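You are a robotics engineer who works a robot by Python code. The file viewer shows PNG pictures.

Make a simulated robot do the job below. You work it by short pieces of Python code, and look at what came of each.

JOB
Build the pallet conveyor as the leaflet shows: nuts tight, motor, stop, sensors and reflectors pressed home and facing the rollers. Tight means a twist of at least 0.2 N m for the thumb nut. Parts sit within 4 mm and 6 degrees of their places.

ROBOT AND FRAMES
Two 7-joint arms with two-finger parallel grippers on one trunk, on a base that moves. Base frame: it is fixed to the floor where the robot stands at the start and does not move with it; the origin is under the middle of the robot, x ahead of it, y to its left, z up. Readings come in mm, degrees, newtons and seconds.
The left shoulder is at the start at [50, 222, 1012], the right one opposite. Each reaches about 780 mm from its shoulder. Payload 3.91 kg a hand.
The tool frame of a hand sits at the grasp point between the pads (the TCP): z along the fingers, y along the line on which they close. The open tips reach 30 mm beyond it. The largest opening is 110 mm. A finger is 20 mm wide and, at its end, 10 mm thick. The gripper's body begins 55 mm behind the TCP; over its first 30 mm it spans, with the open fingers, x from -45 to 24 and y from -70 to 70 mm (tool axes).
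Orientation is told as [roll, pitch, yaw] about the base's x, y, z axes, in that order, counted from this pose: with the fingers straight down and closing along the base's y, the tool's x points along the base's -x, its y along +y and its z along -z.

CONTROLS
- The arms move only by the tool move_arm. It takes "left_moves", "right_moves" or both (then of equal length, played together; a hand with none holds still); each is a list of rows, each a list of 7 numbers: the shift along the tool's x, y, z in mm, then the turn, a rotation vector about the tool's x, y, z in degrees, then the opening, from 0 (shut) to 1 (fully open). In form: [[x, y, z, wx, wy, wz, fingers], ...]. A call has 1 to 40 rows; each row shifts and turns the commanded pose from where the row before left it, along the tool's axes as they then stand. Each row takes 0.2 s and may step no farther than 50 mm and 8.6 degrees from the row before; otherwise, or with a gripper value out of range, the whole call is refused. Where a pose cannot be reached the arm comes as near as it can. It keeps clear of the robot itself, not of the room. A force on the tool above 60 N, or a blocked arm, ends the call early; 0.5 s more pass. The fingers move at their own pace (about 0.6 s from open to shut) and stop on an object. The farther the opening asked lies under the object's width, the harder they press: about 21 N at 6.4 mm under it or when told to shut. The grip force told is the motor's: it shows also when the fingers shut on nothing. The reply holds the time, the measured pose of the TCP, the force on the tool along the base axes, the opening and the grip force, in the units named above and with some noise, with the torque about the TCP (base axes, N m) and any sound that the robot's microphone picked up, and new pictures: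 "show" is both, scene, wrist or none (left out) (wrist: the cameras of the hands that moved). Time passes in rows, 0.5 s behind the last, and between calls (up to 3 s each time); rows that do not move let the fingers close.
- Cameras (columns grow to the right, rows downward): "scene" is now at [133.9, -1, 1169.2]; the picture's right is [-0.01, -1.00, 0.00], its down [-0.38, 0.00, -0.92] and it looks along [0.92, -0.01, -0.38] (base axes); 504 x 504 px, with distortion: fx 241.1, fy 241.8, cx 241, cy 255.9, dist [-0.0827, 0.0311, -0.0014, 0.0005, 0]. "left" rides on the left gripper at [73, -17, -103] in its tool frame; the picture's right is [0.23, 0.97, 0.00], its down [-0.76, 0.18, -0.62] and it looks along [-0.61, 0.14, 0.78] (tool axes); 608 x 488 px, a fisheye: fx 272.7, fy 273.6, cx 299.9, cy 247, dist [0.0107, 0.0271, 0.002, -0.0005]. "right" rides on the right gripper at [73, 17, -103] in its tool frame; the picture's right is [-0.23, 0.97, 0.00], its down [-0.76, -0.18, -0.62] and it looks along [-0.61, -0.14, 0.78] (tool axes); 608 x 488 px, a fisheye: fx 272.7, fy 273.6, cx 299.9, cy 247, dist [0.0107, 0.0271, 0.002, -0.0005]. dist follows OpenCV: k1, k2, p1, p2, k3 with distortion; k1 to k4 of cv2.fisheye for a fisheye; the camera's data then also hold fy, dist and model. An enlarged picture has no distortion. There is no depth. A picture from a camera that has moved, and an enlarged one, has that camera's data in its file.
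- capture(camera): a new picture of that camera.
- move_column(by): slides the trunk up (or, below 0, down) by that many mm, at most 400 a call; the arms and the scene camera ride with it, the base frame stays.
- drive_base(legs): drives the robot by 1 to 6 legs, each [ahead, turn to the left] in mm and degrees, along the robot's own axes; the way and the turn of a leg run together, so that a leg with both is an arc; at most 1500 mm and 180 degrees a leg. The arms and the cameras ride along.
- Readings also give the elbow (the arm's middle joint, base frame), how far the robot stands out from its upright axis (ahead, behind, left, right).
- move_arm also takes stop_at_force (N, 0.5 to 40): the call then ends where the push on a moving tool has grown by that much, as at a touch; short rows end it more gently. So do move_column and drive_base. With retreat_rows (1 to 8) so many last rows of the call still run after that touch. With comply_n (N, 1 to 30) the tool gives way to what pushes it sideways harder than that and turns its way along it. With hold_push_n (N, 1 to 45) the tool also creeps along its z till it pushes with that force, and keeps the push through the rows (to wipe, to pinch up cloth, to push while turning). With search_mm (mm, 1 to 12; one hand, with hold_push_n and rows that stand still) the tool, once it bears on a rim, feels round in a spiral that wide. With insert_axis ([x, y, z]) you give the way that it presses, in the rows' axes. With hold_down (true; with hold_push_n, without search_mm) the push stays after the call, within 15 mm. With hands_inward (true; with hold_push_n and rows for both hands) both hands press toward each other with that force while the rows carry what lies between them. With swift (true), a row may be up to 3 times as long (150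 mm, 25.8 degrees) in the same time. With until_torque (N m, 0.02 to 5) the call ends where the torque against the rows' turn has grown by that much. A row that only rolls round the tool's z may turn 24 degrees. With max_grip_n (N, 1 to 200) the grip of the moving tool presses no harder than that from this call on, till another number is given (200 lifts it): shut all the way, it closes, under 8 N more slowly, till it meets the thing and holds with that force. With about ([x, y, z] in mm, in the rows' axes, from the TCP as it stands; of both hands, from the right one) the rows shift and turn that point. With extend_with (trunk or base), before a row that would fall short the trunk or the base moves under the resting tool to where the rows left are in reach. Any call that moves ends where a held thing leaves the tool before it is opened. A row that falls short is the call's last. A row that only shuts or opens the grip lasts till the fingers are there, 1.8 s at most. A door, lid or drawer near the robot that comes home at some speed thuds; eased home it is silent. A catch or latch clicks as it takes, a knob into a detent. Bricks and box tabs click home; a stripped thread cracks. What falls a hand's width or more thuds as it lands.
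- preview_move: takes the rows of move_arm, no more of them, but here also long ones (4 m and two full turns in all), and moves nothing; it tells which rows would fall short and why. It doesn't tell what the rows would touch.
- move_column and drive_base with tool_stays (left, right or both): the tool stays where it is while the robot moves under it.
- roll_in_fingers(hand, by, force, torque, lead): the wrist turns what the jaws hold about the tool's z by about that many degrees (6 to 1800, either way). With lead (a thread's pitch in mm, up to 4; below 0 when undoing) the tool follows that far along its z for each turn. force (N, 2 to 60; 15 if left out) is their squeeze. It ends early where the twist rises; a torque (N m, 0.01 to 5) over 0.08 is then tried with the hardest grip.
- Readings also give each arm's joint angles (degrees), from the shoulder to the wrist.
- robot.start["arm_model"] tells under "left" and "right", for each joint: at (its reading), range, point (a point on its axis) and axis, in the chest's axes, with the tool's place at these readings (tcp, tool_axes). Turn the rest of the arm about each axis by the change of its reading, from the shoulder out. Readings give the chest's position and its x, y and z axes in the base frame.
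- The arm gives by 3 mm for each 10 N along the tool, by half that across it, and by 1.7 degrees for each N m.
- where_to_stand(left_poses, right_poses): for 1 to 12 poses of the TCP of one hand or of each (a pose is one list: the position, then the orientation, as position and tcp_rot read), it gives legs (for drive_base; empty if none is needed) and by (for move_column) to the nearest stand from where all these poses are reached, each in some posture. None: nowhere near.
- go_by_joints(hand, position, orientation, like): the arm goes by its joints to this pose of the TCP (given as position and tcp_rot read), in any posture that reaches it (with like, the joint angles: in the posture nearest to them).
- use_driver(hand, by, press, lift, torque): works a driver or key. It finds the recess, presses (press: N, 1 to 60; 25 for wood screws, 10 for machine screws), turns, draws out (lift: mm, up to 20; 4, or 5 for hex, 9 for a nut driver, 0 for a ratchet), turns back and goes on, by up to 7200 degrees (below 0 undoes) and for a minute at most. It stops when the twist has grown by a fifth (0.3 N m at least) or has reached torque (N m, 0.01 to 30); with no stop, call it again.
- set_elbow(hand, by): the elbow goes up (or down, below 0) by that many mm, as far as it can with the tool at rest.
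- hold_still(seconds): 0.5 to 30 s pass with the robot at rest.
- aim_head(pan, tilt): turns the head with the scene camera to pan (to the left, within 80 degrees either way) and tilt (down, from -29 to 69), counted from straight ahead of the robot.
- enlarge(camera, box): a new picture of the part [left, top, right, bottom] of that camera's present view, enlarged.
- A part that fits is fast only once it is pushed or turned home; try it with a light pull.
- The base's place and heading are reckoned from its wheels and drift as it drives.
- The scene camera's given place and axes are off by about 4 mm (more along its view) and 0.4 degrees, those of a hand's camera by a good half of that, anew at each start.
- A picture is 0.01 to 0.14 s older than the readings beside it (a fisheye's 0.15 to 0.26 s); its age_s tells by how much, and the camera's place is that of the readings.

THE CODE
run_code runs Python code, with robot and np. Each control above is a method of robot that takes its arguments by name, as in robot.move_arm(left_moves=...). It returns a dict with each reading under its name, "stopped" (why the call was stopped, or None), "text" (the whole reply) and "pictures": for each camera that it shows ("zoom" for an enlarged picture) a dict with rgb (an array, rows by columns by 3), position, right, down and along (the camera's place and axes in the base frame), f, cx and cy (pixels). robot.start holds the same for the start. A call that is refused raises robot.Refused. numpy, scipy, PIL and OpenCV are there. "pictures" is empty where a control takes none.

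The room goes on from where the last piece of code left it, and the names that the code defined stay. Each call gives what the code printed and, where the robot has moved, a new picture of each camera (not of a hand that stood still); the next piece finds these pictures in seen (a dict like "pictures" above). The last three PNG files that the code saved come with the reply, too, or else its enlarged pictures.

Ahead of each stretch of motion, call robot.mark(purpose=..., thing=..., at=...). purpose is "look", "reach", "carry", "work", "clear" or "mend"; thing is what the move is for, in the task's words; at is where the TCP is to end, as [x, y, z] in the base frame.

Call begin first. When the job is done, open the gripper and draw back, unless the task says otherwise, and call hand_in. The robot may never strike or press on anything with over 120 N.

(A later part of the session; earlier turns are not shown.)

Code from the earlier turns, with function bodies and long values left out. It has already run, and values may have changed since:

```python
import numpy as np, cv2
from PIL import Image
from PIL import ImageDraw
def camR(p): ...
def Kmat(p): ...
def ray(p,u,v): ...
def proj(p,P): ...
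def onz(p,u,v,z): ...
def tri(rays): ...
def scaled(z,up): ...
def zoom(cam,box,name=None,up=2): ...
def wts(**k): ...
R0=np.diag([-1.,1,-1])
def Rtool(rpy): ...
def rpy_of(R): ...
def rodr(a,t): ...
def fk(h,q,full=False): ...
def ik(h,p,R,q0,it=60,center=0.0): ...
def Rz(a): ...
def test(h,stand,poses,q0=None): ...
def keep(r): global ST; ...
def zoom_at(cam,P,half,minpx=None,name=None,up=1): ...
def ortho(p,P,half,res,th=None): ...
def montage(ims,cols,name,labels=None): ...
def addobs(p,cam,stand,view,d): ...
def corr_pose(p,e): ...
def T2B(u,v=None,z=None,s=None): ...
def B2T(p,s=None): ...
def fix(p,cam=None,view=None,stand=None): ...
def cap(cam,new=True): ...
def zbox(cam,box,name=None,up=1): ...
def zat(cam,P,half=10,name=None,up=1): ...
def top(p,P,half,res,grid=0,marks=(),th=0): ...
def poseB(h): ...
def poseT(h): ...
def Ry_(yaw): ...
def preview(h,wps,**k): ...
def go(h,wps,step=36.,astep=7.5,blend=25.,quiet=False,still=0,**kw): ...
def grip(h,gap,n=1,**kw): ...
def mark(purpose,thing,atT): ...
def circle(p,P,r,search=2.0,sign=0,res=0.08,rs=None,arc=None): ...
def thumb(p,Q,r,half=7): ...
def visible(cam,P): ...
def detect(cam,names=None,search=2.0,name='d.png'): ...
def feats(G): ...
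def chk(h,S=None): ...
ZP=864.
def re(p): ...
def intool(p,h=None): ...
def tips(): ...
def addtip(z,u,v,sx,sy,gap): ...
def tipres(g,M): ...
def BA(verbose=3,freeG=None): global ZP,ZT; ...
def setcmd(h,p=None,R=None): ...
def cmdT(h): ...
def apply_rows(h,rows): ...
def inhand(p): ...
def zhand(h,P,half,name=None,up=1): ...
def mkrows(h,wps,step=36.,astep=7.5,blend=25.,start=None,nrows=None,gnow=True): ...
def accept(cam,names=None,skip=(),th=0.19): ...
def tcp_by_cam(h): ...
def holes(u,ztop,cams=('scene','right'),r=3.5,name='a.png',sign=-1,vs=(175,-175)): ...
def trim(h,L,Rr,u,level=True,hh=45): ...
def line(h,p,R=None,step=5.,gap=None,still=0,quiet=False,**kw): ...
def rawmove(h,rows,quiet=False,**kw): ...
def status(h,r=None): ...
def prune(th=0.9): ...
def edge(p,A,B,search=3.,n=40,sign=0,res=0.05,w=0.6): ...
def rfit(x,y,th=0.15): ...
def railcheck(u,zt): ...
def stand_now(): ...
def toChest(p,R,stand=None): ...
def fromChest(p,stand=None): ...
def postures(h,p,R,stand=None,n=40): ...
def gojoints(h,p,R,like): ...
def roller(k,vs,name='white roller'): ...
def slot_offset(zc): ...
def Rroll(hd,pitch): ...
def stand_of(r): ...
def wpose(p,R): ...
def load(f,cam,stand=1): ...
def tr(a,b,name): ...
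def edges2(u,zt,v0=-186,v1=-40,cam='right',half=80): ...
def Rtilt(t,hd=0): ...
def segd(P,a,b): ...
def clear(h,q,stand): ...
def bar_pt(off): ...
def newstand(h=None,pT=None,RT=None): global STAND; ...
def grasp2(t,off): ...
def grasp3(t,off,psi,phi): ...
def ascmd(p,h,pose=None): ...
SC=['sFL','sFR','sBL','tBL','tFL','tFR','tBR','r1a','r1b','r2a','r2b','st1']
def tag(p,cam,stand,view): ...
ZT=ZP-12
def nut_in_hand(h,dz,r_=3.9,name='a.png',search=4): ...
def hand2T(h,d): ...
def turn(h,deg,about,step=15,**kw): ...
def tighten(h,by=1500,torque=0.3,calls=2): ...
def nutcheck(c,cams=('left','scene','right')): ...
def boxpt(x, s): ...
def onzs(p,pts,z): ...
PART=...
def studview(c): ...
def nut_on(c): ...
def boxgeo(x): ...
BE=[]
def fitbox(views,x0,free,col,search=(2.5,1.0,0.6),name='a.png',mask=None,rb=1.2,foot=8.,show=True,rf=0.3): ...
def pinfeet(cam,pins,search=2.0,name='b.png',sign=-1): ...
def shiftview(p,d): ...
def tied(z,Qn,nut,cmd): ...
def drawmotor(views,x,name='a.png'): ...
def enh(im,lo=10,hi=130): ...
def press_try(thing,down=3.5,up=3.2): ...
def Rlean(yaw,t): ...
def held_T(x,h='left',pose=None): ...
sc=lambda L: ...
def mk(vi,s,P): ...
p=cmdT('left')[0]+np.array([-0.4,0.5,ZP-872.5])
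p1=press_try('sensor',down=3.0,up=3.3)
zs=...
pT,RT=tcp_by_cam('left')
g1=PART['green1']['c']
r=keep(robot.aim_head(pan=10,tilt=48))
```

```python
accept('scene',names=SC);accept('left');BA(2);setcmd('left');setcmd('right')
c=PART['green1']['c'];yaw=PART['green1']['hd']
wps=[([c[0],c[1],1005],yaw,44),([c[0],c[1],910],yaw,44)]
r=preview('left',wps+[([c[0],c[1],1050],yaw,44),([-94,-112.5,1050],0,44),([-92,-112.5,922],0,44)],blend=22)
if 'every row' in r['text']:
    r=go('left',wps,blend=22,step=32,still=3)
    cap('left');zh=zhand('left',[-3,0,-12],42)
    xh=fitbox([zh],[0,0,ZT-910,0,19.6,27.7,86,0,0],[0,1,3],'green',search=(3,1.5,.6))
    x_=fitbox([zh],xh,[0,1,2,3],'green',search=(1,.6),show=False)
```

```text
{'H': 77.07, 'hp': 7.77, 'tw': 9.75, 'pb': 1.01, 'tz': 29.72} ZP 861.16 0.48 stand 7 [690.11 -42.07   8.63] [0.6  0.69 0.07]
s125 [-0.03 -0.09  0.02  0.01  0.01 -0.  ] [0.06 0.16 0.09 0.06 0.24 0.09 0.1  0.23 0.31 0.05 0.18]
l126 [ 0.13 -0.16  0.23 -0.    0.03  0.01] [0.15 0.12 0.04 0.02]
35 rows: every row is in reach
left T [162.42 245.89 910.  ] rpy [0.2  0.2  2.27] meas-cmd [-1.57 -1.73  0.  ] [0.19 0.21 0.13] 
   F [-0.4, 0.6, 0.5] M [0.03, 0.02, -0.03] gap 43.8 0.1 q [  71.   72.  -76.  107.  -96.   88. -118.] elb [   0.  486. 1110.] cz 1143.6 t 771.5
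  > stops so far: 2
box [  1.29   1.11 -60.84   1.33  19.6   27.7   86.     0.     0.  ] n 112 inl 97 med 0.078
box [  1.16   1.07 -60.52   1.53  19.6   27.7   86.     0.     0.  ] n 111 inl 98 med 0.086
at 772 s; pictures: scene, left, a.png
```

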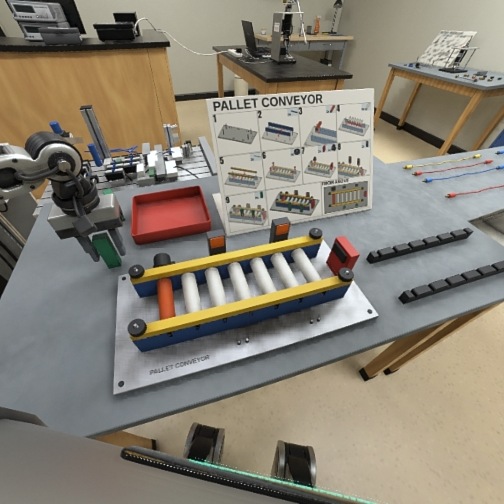

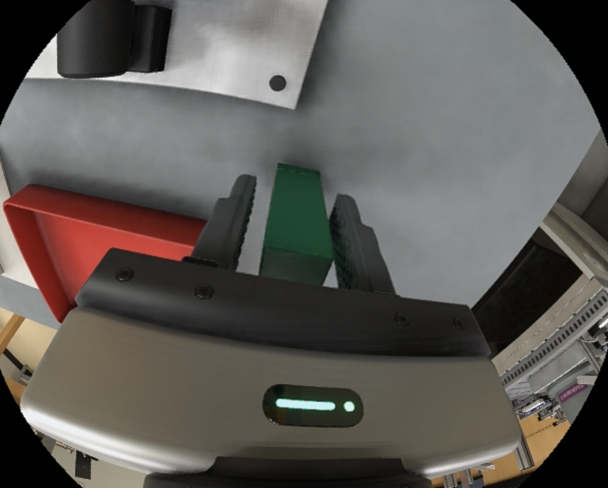

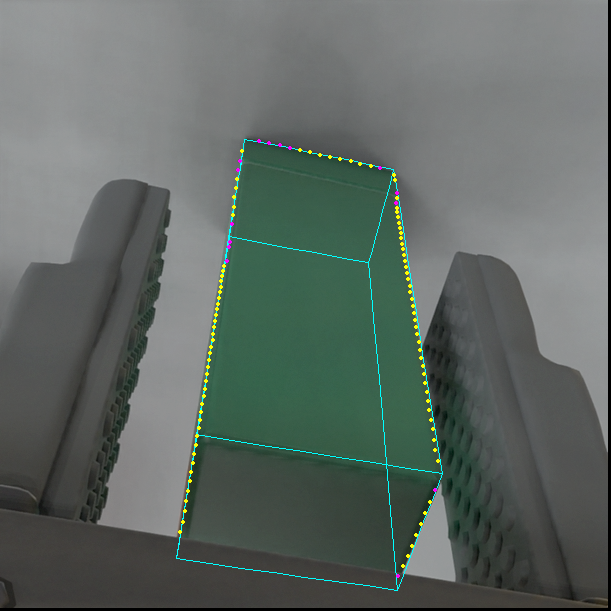

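```python
p=cmdT('left')[0]+hand2T('left',[1.25,1.1,0])
r=line('left',p,gap=36,quiet=True,still=1)
r=grip('left',0,n=2)
def green_in_hand(z0,name='a.png'):
    zh=zhand('left',[-3,0,-12],42)
    mk=lambda vi,s,P: s[2]<0.01 or (s[2]<.1) or P[2]>-28 and s[0]<0
    x=fitbox([zh],[0,0,z0,0,19.7,27.7,86,0,0],[0,1],'green',search=(2,1.2,.6),name=name,rb=1.4)
    x2=fitbox([zh],x,[0,1,2,3],'green',search=(1,.6),show=False,rb=1.4)
    E=edge(zh,[x[0]-10,-12,z0],[x[0]-10,12,z0],search=1.5,n=20);k=np.polyfit(E[:,1],E[:,0],1);print('foot edge x',k[1].round(2),'angle',(-np.degrees(k[0])).round(2))
    return x,k
cap('left');xh,k=green_in_hand(-60.8)
```

```text
left T [164.9  247.53 910.4 ] rpy [0.1  0.2  2.27] meas-cmd [-0.3  -1.23  0.4 ] [0.09 0.2  0.13] 
   F [0.1, 0.1, -0.5] M [-0.01, 0.04, -0.03] gap 27.5 21.0 q [  71.   72.  -76.  106.  -96.   88. -118.] elb [   0.  486. 1110.] cz 1143.6 t 772.8
  > stops so far: 2
box [ -0.21  -0.17 -60.8    0.    19.7   27.7   86.     0.     0.  ] n 126 inl 73 med 0.154
box [ -0.52  -0.31 -59.96   0.21  19.7   27.7   86.     0.     0.  ] n 117 inl 67 med 0.174
foot edge x -10.06 angle -0.25
at 773 s; pictures: scene, left, a.png
```

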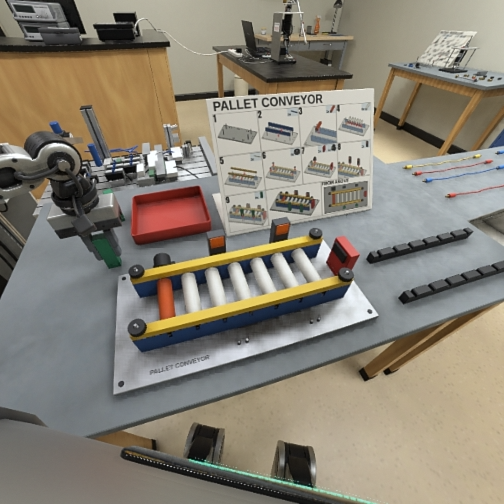

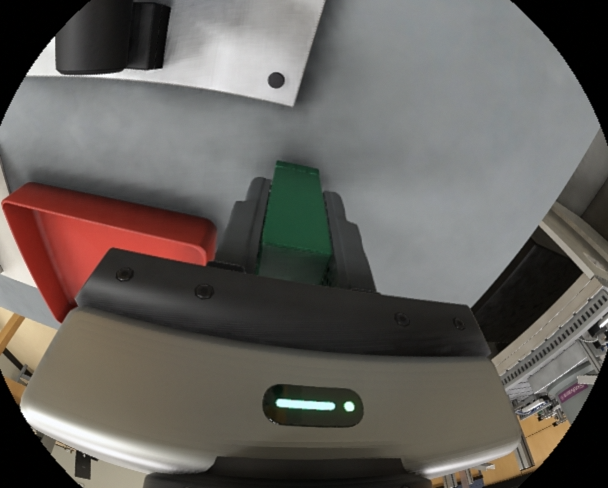

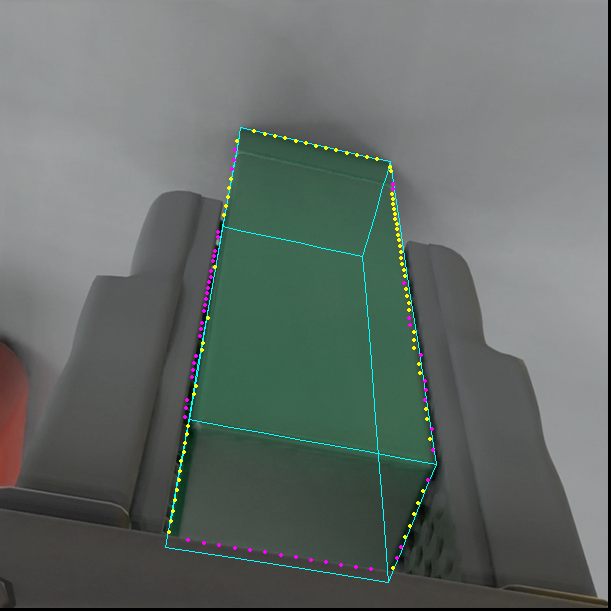

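```python
HELD=np.array([-0.1,-0.15,-60.7]);p=cmdT('left')[0]
tgt=np.array([-92,-112.5,ZP]);pt=tgt-Ry_(0)@R0@HELD
wps=[([p[0],p[1],1050],cmdT('left')[1],None),([pt[0]-4,pt[1],1048],0,None),(pt+[0,0,48],0,None)]
mark('carry','reflector',pt)
r=go('left',wps,blend=30,step=32,still=3)
cap('left');detect('left',search=3)
xh,k=green_in_hand(-60.7)
```

```text
left T [ -93.44 -112.48  970.4 ] rpy [ 0.    0.2  -0.13] meas-cmd [-1.54 -0.13  0.54] [ 0.    0.2  -0.13] 
   F [-0.4, -0.2, -1.8] M [-0.02, -0.05, 0.0] gap 27.5 21.4 q [ 93.   2. -89.  98. -87.  90. -57.] elb [  44.  139. 1159.] cz 1140.2 t 778.1
  > stops so far: 2
box [ -0.16  -0.1  -60.7    0.    19.7   27.7   86.     0.     0.  ] n 124 inl 90 med 0.117
box [  0.51   0.03 -62.66  -0.47  19.7   27.7   86.     0.     0.  ] n 126 inl 91 med 0.082
foot edge x -10.12 angle -0.82
at 778 s; pictures: scene, left, d.png, a.png
```

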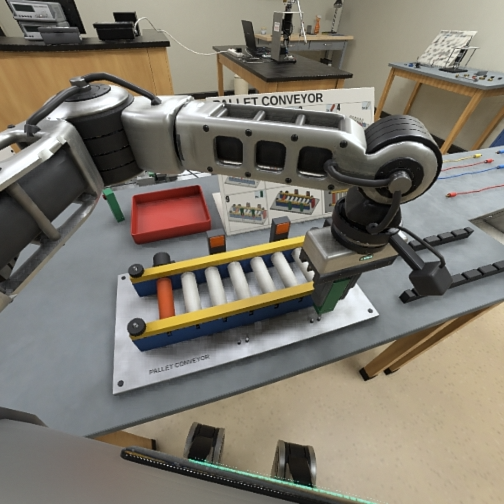

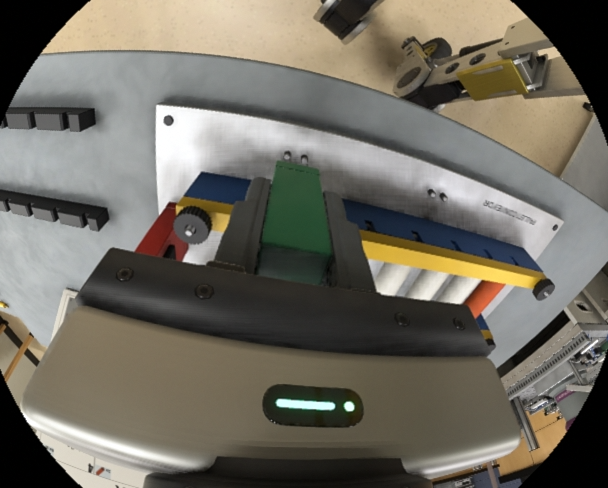

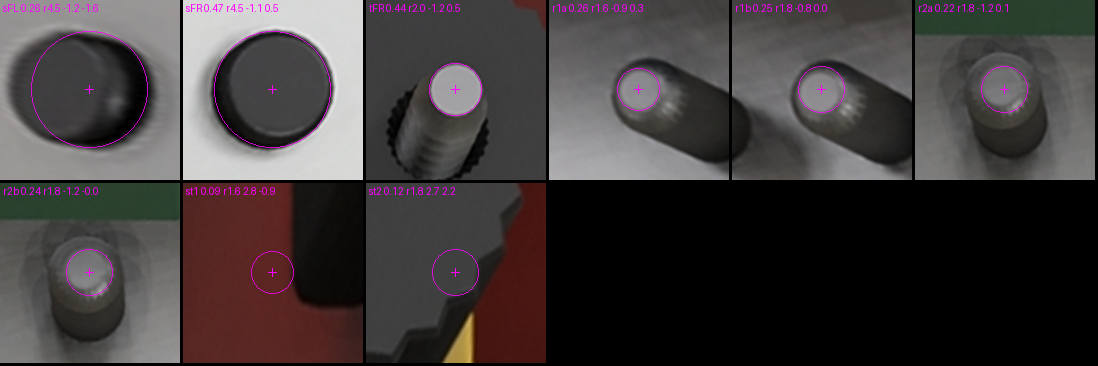

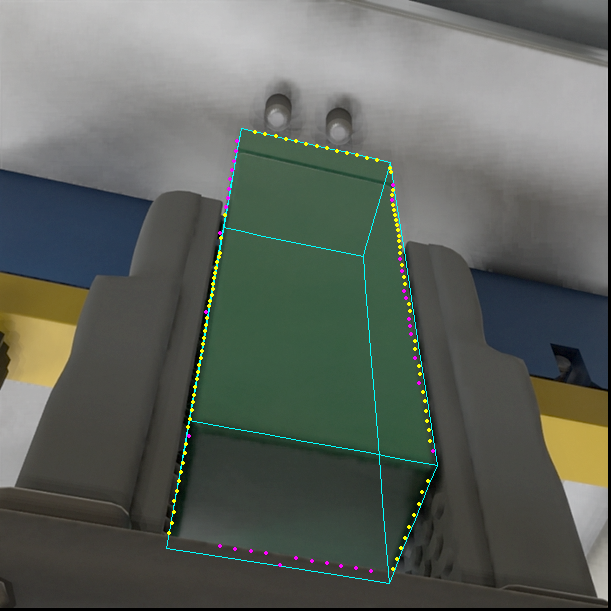

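```python
accept('left',names=('sFR','tFR','r1a','r1b','r2a','r2b'));BA(1);pc,Rc=tcp_by_cam('left')
dp=pinfeet('left',[(-92,-105.5),(-92,-119.5)],search=1.5)
b=pc+Rc@R0@HELD;print('reflector bottom',b,rpy_of(Rc))
```

```text
{'H': 77.07, 'hp': 7.78, 'tw': 9.74, 'pb': 1.0, 'tz': 29.72} ZP 861.12 0.47 stand 7 [689.89 -42.06   8.62] [0.53 0.56 0.07]
l129 [-0.22  0.58  0.08 -0.03 -0.02 -0.03] [0.07 0.2  0.22 0.18 0.22 0.3 ]
TCP by camera [ -92.99 -112.47  969.38] [-0.19  0.05 -0.14] cmd [ -91.67 -112.41  969.86]
pin (-92, -105.5) [0.03 0.16 0.  ] 0.35
pin (-92, -119.5) [0.06 0.13 0.  ] 0.37
reflector bottom [ -93.15 -112.82  908.68] [-0.19  0.05 -0.14]
at 778 s; pictures: b.png
```

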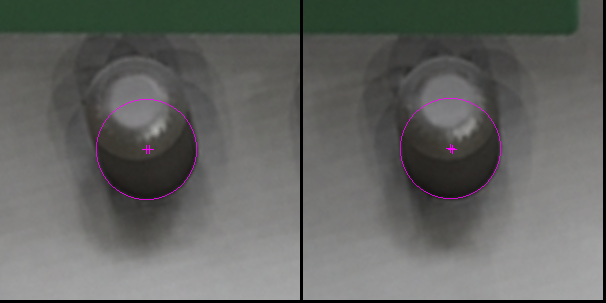

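```python
p=cmdT('left')[0]+np.array([-92,-112.5,ZP])+dp.mean(0)-b;print(p)
r=line('left',p+[0,0,30],R=0.2,step=18,quiet=True)
r=line('left',p+[0,0,11],step=10,quiet=True)
r=line('left',p+[0,0,-1.5],step=2.5,stop_at_force=6)
```

```text
[ -90.47 -111.94  922.31]
left T [ -92.25 -112.18  922.  ] rpy [0.   0.2  0.38] meas-cmd [-1.77 -0.24  1.19] [-0.    0.2   0.18] 
   F [-1.0, -0.2, 1.2] M [0.08, 0.02, -0.02] gap 27.5 20.8 q [ 89.   2. -94.  98. -92.  86. -57.] elb [  46.  140. 1133.] cz 1140.3 t 780.9
  > heard: snap
  > stops so far: 2
at 781 s; pictures: scene, left
```

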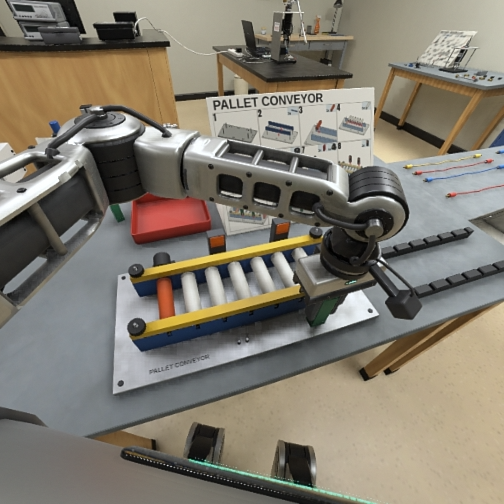

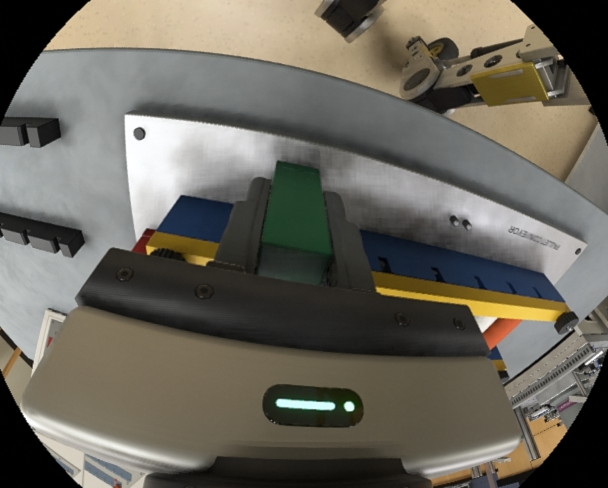

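```python
p1=press_try('reflector',down=4.0,up=2.6)
if ST['left_mean force'][2]<-2.5:
    mark('clear','reflector',[p1[0],p1[1],1008])
    r=line('left',p1+[0,0,.5],gap=44,quiet=True)
    c=PART['green2']['c'];yaw=PART['green2']['hd']
    wps=[([p1[0],p1[1],1010],0.2,44),([c[0],c[1],1005],yaw,44),([c[0],c[1],910],yaw,44)]
    pr=preview('left',wps,blend=22)
    if 'every row' in pr['text']:
        mark('reach','reflector',[c[0],c[1],910])
        r=go('left',wps,blend=22,step=34,still=3)
        cap('left');xh,k=green_in_hand(-60.8)
```

```text
left T [ -92.25 -112.18  922.  ] rpy [0.   0.2  0.38] meas-cmd [-1.77 -0.24  5.19] [-0.    0.2   0.18] 
   F [-0.1, -0.3, 9.1] M [0.14, 0.09, 0.01] gap 27.5 20.7 q [ 89.   2. -94.  97. -92.  86. -57.] elb [  46.  141. 1132.] cz 1140.3 t 782.0
  > stops so far: 2
left T [ -92.25 -112.18  922.  ] rpy [0.   0.2  0.38] meas-cmd [-1.77 -0.24 -1.41] [-0.    0.2   0.18] 
   F [-0.5, -0.3, -6.3] M [0.01, 0.01, 0.0] gap 27.5 21.3 q [ 89.   2. -94.  98. -92.  86. -57.] elb [  46.  139. 1134.] cz 1140.2 t 783.1
  > stops so far: 2
pushed [0.13, 0.96, 9.82] 922.0 pulled [-0.33, -0.58, -5.52] 922.0
23 rows: every row is in reach
left T [326.35 243.91 910.8 ] rpy [ -0.2   -0.2  113.98] meas-cmd [-2.3  -0.33  0.8 ] [ 0.26 -0.1   0.11] 
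   F [0.4, -0.2, -0.7] M [0.01, -0.01, 0.0] gap 43.8 0.0 q [ 85.  48. -89.  52. -91.  86. -36.] elb [  71.  371. 1125.] cz 1142.6 t 789.3
  > stops so far: 2
box [ -1.34  -1.17 -60.8    0.    19.7   27.7   86.     0.     0.  ] n 126 inl 124 med 0.041
box [ -1.39  -1.17 -60.71   0.12  19.7   27.7   86.     0.     0.  ] n 126 inl 124 med 0.042
foot edge x -11.15 angle -0.06
at 789 s; pictures: scene, left, a.png
```

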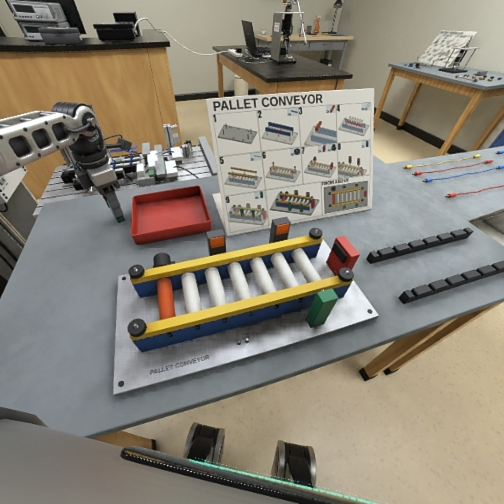

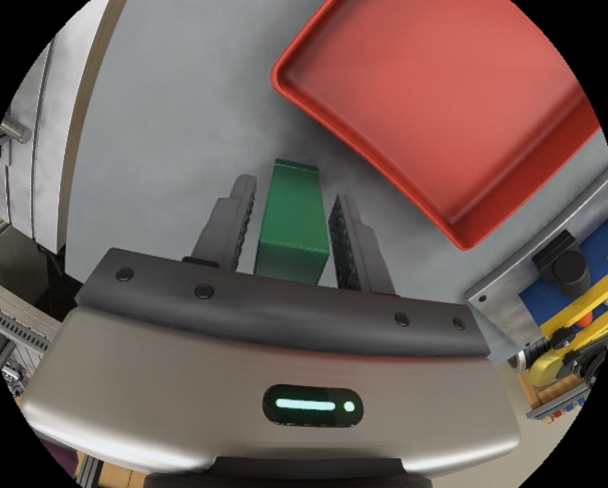

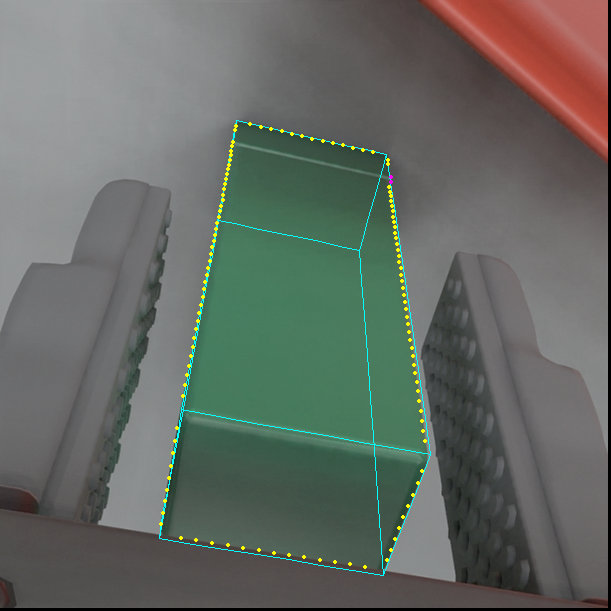

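```python
p=cmdT('left')[0]+hand2T('left',[-1.2,-1.1,0])
r=line('left',p,gap=36,quiet=True,still=1)
r=grip('left',0,n=2)
cap('left');xh,k=green_in_hand(-60.7)
HELD=np.array([k[1]+10,-0.12,-60.7]);p=cmdT('left')[0]
tgt=np.array([-92,22.5,ZP]);pt=tgt-Ry_(0)@R0@HELD
wps=[([p[0],p[1],1050],cmdT('left')[1],None),([pt[0]-4,pt[1],1048],0,None),(pt+[0,0,48],0,None)]
pr=preview('left',wps+[(pt,0,None)],blend=30,step=32)
```

```text
left T [328.46 243.18 910.2 ] rpy [ -0.2   -0.2  114.08] meas-cmd [-1.68 -0.4   0.2 ] [ 0.26 -0.1   0.21] 
   F [1.1, -0.4, -0.5] M [0.0, 0.04, 0.02] gap 27.7 21.3 q [ 85.  47. -89.  51. -91.  86. -36.] elb [  72.  372. 1124.] cz 1142.6 t 790.6
  > stops so far: 2
box [  0.    -0.12 -60.7    0.    19.7   27.7   86.     0.     0.  ] n 113 inl 98 med 0.086
box [ -0.1   -0.12 -60.41   0.79  19.7   27.7   86.     0.     0.  ] n 113 inl 102 med 0.071
foot edge x -9.87 angle 0.16
26 rows: every row is in reach
at 791 s; pictures: scene, left, a.png
```

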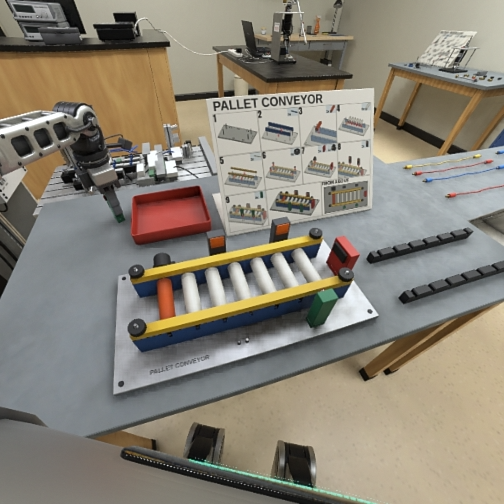

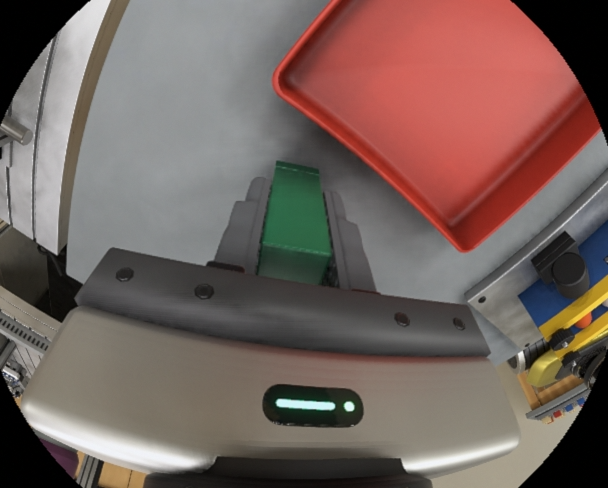

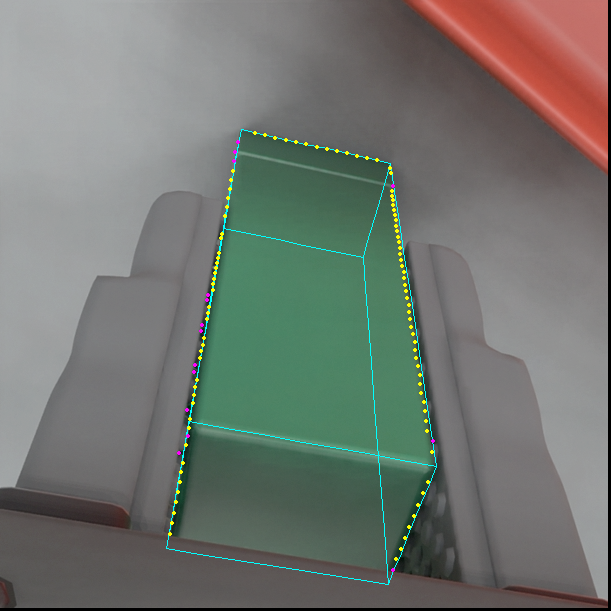

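```python
mark('carry','reflector',pt)
r=go('left',wps,blend=30,step=32,still=3)
cap('left');detect('left',search=3)
xh,k=green_in_hand(-60.7)
```

```text
left T [-94.08  22.51 971.6 ] rpy [ 0.1   0.1  -0.12] meas-cmd [-1.95 -0.11  1.78] [ 0.1   0.1  -0.12] 
   F [0.1, 0.0, 0.3] M [0.02, 0.02, -0.01] gap 27.7 21.1 q [ 93.  24. -89. 129. -86.  90. -49.] elb [  82.  255. 1162.] cz 1145.7 t 796.3
  > stops so far: 2
box [  0.12  -0.03 -60.7    0.    19.7   27.7   86.     0.     0.  ] n 114 inl 88 med 0.138
box [  0.78   0.09 -62.87  -0.05  19.7   27.7   86.     0.     0.  ] n 126 inl 101 med 0.07
foot edge x -9.81 angle 0.22
at 796 s; pictures: scene, left, d.png, a.png
```

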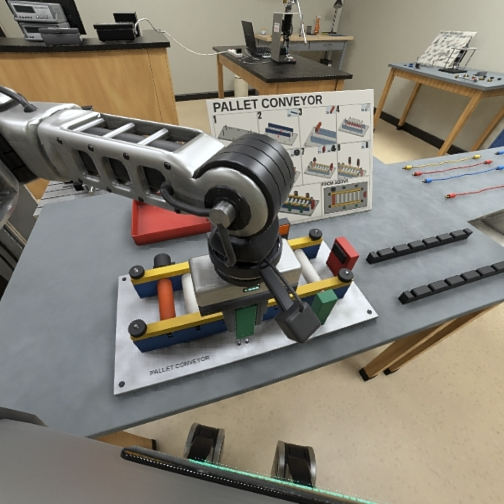

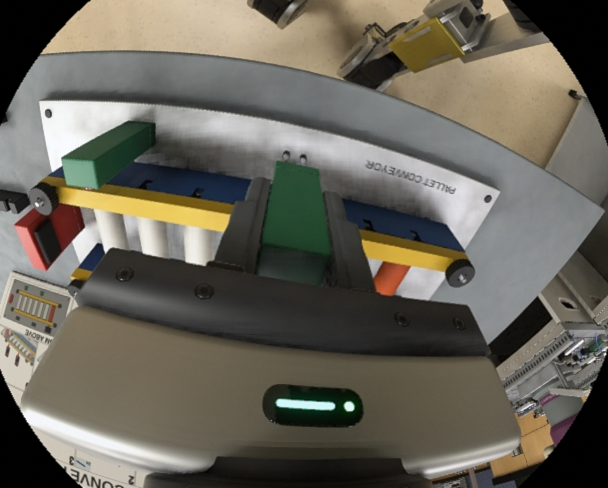

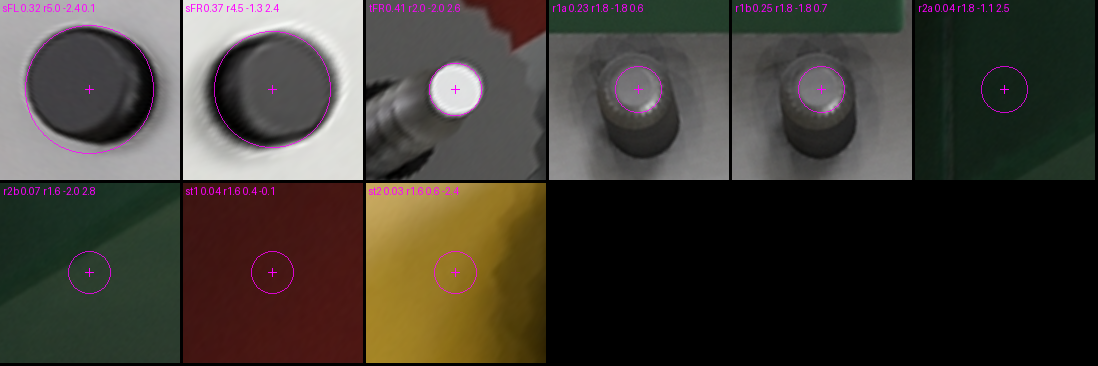

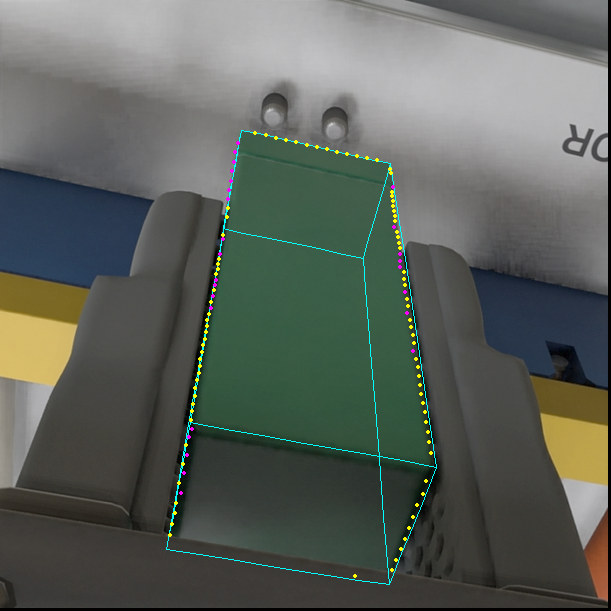

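```python
accept('left',names=('sFL','sFR','tFR','r1a','r1b'));BA(1);pc,Rc=tcp_by_cam('left')
dp=pinfeet('left',[(-92,29.5),(-92,15.5)],search=1.5)
b=pc+Rc@R0@HELD;print('reflector bottom',b,rpy_of(Rc))
```

```text
{'H': 77.07, 'hp': 7.79, 'tw': 9.74, 'pb': 0.99, 'tz': 29.71} ZP 861.07 0.47 stand 7 [689.58 -41.98   8.66] [0.48 0.5  0.06]
l132 [-0.46  1.28 -0.2  -0.02 -0.13  0.03] [0.21 0.14 0.03 0.06 0.07]
TCP by camera [-93.56  23.41 970.76] [-0.06 -0.09 -0.2 ] cmd [-91.82  22.56 969.82]
pin (-92, 29.5) [0.25 0.38 0.  ] 0.39
pin (-92, 15.5) [0.28 0.38 0.  ] 0.38
reflector bottom [-93.33  23.22 910.06] [-0.06 -0.09 -0.2 ]
at 796 s; pictures: b.png
```

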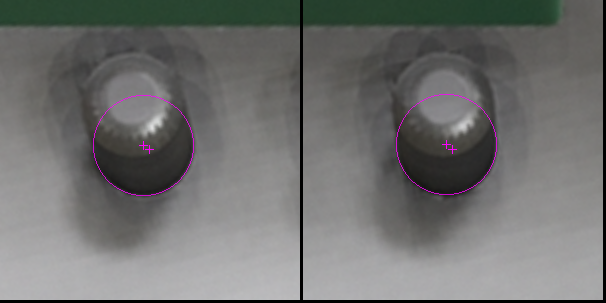

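```python
p=cmdT('left')[0]+np.array([-92,22.5,ZP])+dp.mean(0)-b+[-0.1,-0.1,0];print(p)
r=line('left',p+[0,0,30],R=0.1,step=19,quiet=True)
r=line('left',p+[0,0,11],step=10,quiet=True)
r=line('left',p+[0,0,-1.5],step=2.5,stop_at_force=6)
```

```text
[-90.32  22.12 920.84]
left T [-91.97  22.29 923.2 ] rpy [ 0.1   0.   -0.16] meas-cmd [-1.65  0.16  3.86] [ 0.1  -0.   -0.26] 
   F [0.8, 1.7, 3.2] M [0.09, 0.0, -0.05] gap 27.8 20.8 q [ 88.  24. -95. 128. -95.  87. -49.] elb [  83.  252. 1132.] cz 1145.8 t 799.5
  > heard: snap
  > stops so far: 2
at 800 s; pictures: scene, left
```

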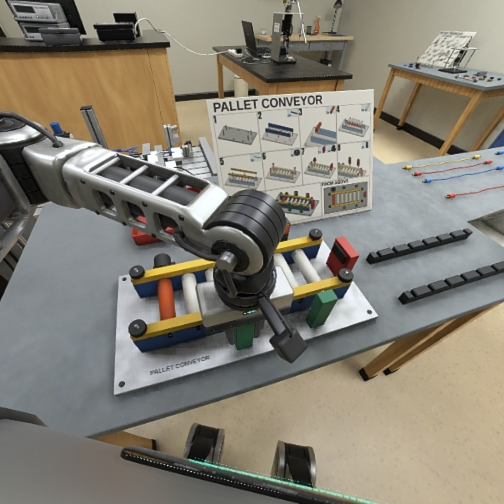

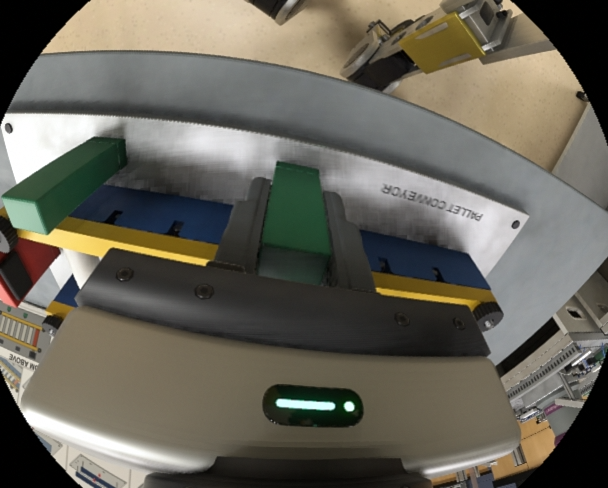

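```python
p1=press_try('reflector',down=3.3,up=3.3)
if ST['left_mean force'][2]<-2.5:
    end=[40,300,1090]
    mark('clear','reflector',end)
    r=line('left',p1+[0,0,1.2],gap=50,quiet=True)
    wps=[([p1[0],p1[1],1040],0,50),(end,-50,50)]
    pr=preview('left',wps,blend=35)
    if 'every row' in pr['text']:
        r=go('left',wps,blend=35,still=3)
        cap('left');cap('scene');cap('right')
        zs=zat('scene',[0,-10,900],250,'a.png',up=2)
```

```text
left T [-91.97  22.29 923.2 ] rpy [ 0.2   0.   -0.16] meas-cmd [-1.65  0.16  7.16] [ 0.2  -0.   -0.26] 
   F [-0.3, 3.6, 14.2] M [0.14, 0.02, -0.01] gap 27.7 21.2 q [ 88.  24. -95. 128. -95.  87. -49.] elb [  83.  252. 1132.] cz 1145.8 t 800.5
  > stops so far: 2
left T [-91.97  22.29 923.2 ] rpy [ 0.2   0.   -0.16] meas-cmd [-1.65  0.16  0.56] [ 0.2  -0.   -0.26] 
   F [0.3, 2.5, -3.3] M [0.04, -0.07, -0.03] gap 27.7 21.0 q [ 88.  24. -95. 128. -95.  87. -49.] elb [  83.  252. 1132.] cz 1145.6 t 801.6
  > stops so far: 2
pushed [0.14, 4.41, 13.83] 923.2 pulled [0.11, 2.68, -2.31] 923.2
at 802 s; pictures: scene
```

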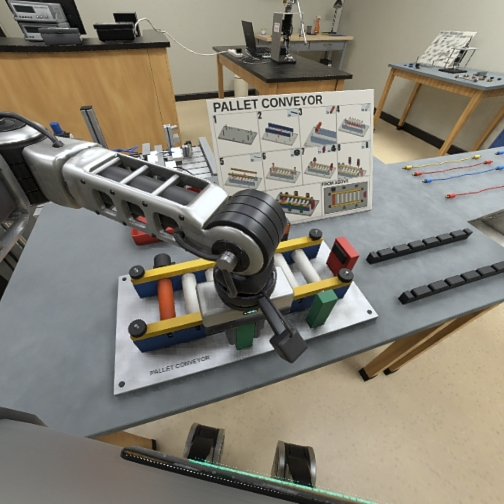

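```python
end=[40,300,1090]
mark('clear','reflector',end)
r=line('left',p1+[0,0,2.0],gap=50,quiet=True)
wps=[([p1[0],p1[1],1040],0,50),(end,-50,50)]
pr=preview('left',wps,blend=35)
if 'every row' in pr['text']:
    r=go('left',wps,blend=35,still=3)
    cap('left');cap('scene');cap('right')
    zs=zat('scene',[0,-10,900],250,'a.png',up=2)
```

```text
14 rows: every row is in reach
left T [  38.73  300.58 1091.7 ] rpy [  0.1    0.3  -49.86] meas-cmd [-1.27  0.58  1.7 ] [0.29 0.12 0.14] 
   F [0.3, 0.2, 0.5] M [-0.02, -0.01, -0.02] gap 49.5 0.0 q [  95.   88.  -61.  128.  -68.  116. -158.] elb [ -58.  538. 1152.] cz 1138.8 t 805.8
  > stops so far: 2
at 806 s; pictures: scene, left, a.png
```

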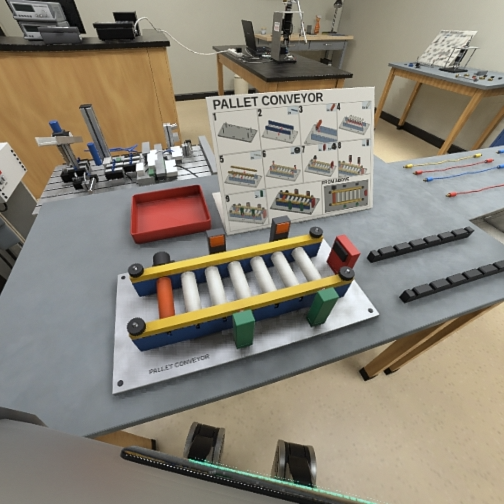

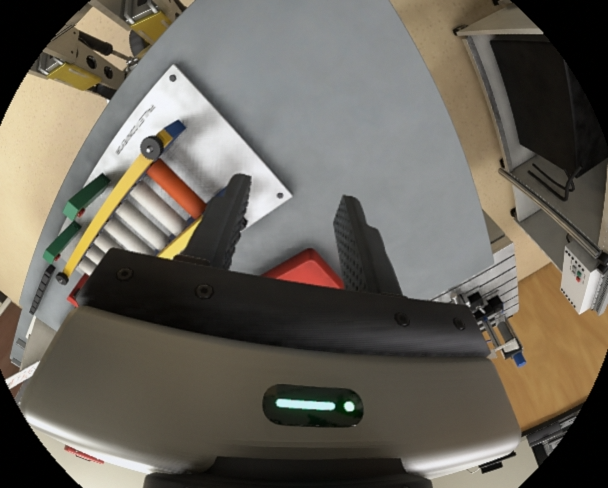

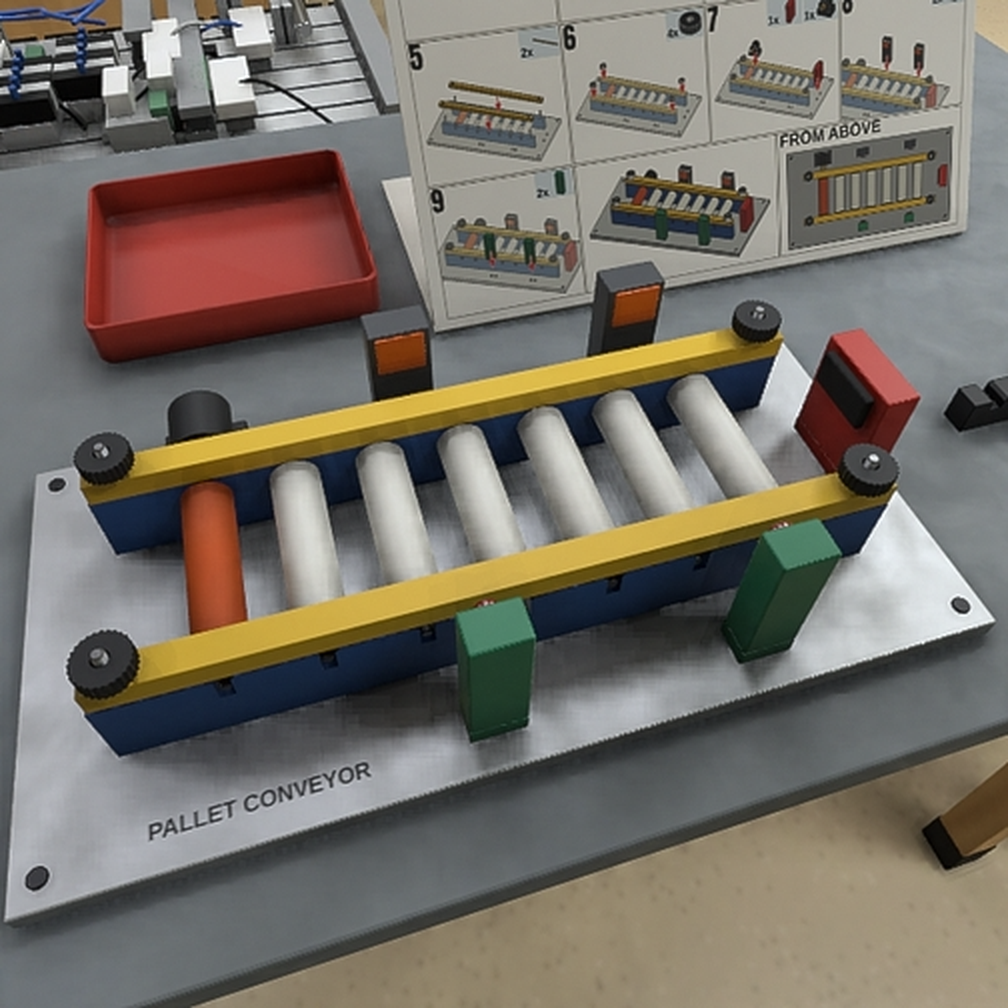

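```python
detect('scene',names=('sFL','sFR','sBL','tBL','tFL','tFR','tBR'),search=3);accept('scene');BA(1)
ims=[]
for n,c,hd,d,w,h,col in(('refl1',(-92,22.5),0,19.7,27.7,86,'green'),('refl2',(-92,-112.5),0,19.7,27.7,86,'green'),('stop',(0,-212),90,20,54,76.4,'red'),('sens1',(92,22.5),180,19.6,33.8,86,None),('sens2',(92,-112.5),180,19.6,33.8,86,None),('motor',(92,135),180,34,46,18,None)):
    z=zat('scene',[c[0],c[1],ZP+h/2+5],58);x=[c[0],c[1],ZP,hd,d,w,h,0,0]
    if col: print(n,end=' ');fitbox([z],x,[0,1,2,3],col,search=(1.2,.6),show=False,rb=1.4)
    f,_=boxgeo(x);I=Image.fromarray(enh(z['rgb'],5,230));dr=ImageDraw.Draw(I)
    for A,B,_,_ in BE: dr.line([tuple(p) for p in proj(z,f(np.linspace(A,B,8)))],fill=(0,255,255))
    ims.append(np.array(I))
montage(ims,3,'a.png')
z1=zbox('scene',[262,165,326,229]);z2=zbox('scene',[314,165,378,229])
montage([cv2.resize(z['rgb'],None,fx=1.7,fy=1.7,interpolation=cv2.INTER_CUBIC) for z in(z1,z2)],2,'b.png')
zl=zat('left',[-92,-30,915],90);zr=zat('right',[0,-40,900],190)
montage([zl['rgb'],zr['rgb']],2,'c.png')
```

```text
{'H': 77.08, 'hp': 7.79, 'tw': 9.74, 'pb': 0.99, 'tz': 29.71} ZP 861.06 0.47 stand 7 [689.69 -41.96   8.65] [0.42 0.45 0.06]
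s134 [ 0.13  0.13 -0.12 -0.01 -0.01 -0.01] [0.09 0.11 0.11 0.03 0.05 0.03 0.06]
refl1 box [-91.86  22.62 861.26   0.08  19.7   27.7   86.     0.     0.  ] n 126 inl 96 med 0.053
refl2 box [ -92.1  -112.39  861.71    0.59   19.7    27.7    86.      0.      0.  ] n 126 inl 116 med 0.033
stop box [   2.68 -215.08  857.57   89.83   20.     54.     76.4     0.      0.  ] n 117 inl 114 med 0.047
at 806 s; pictures: a.png, b.png, c.png
```

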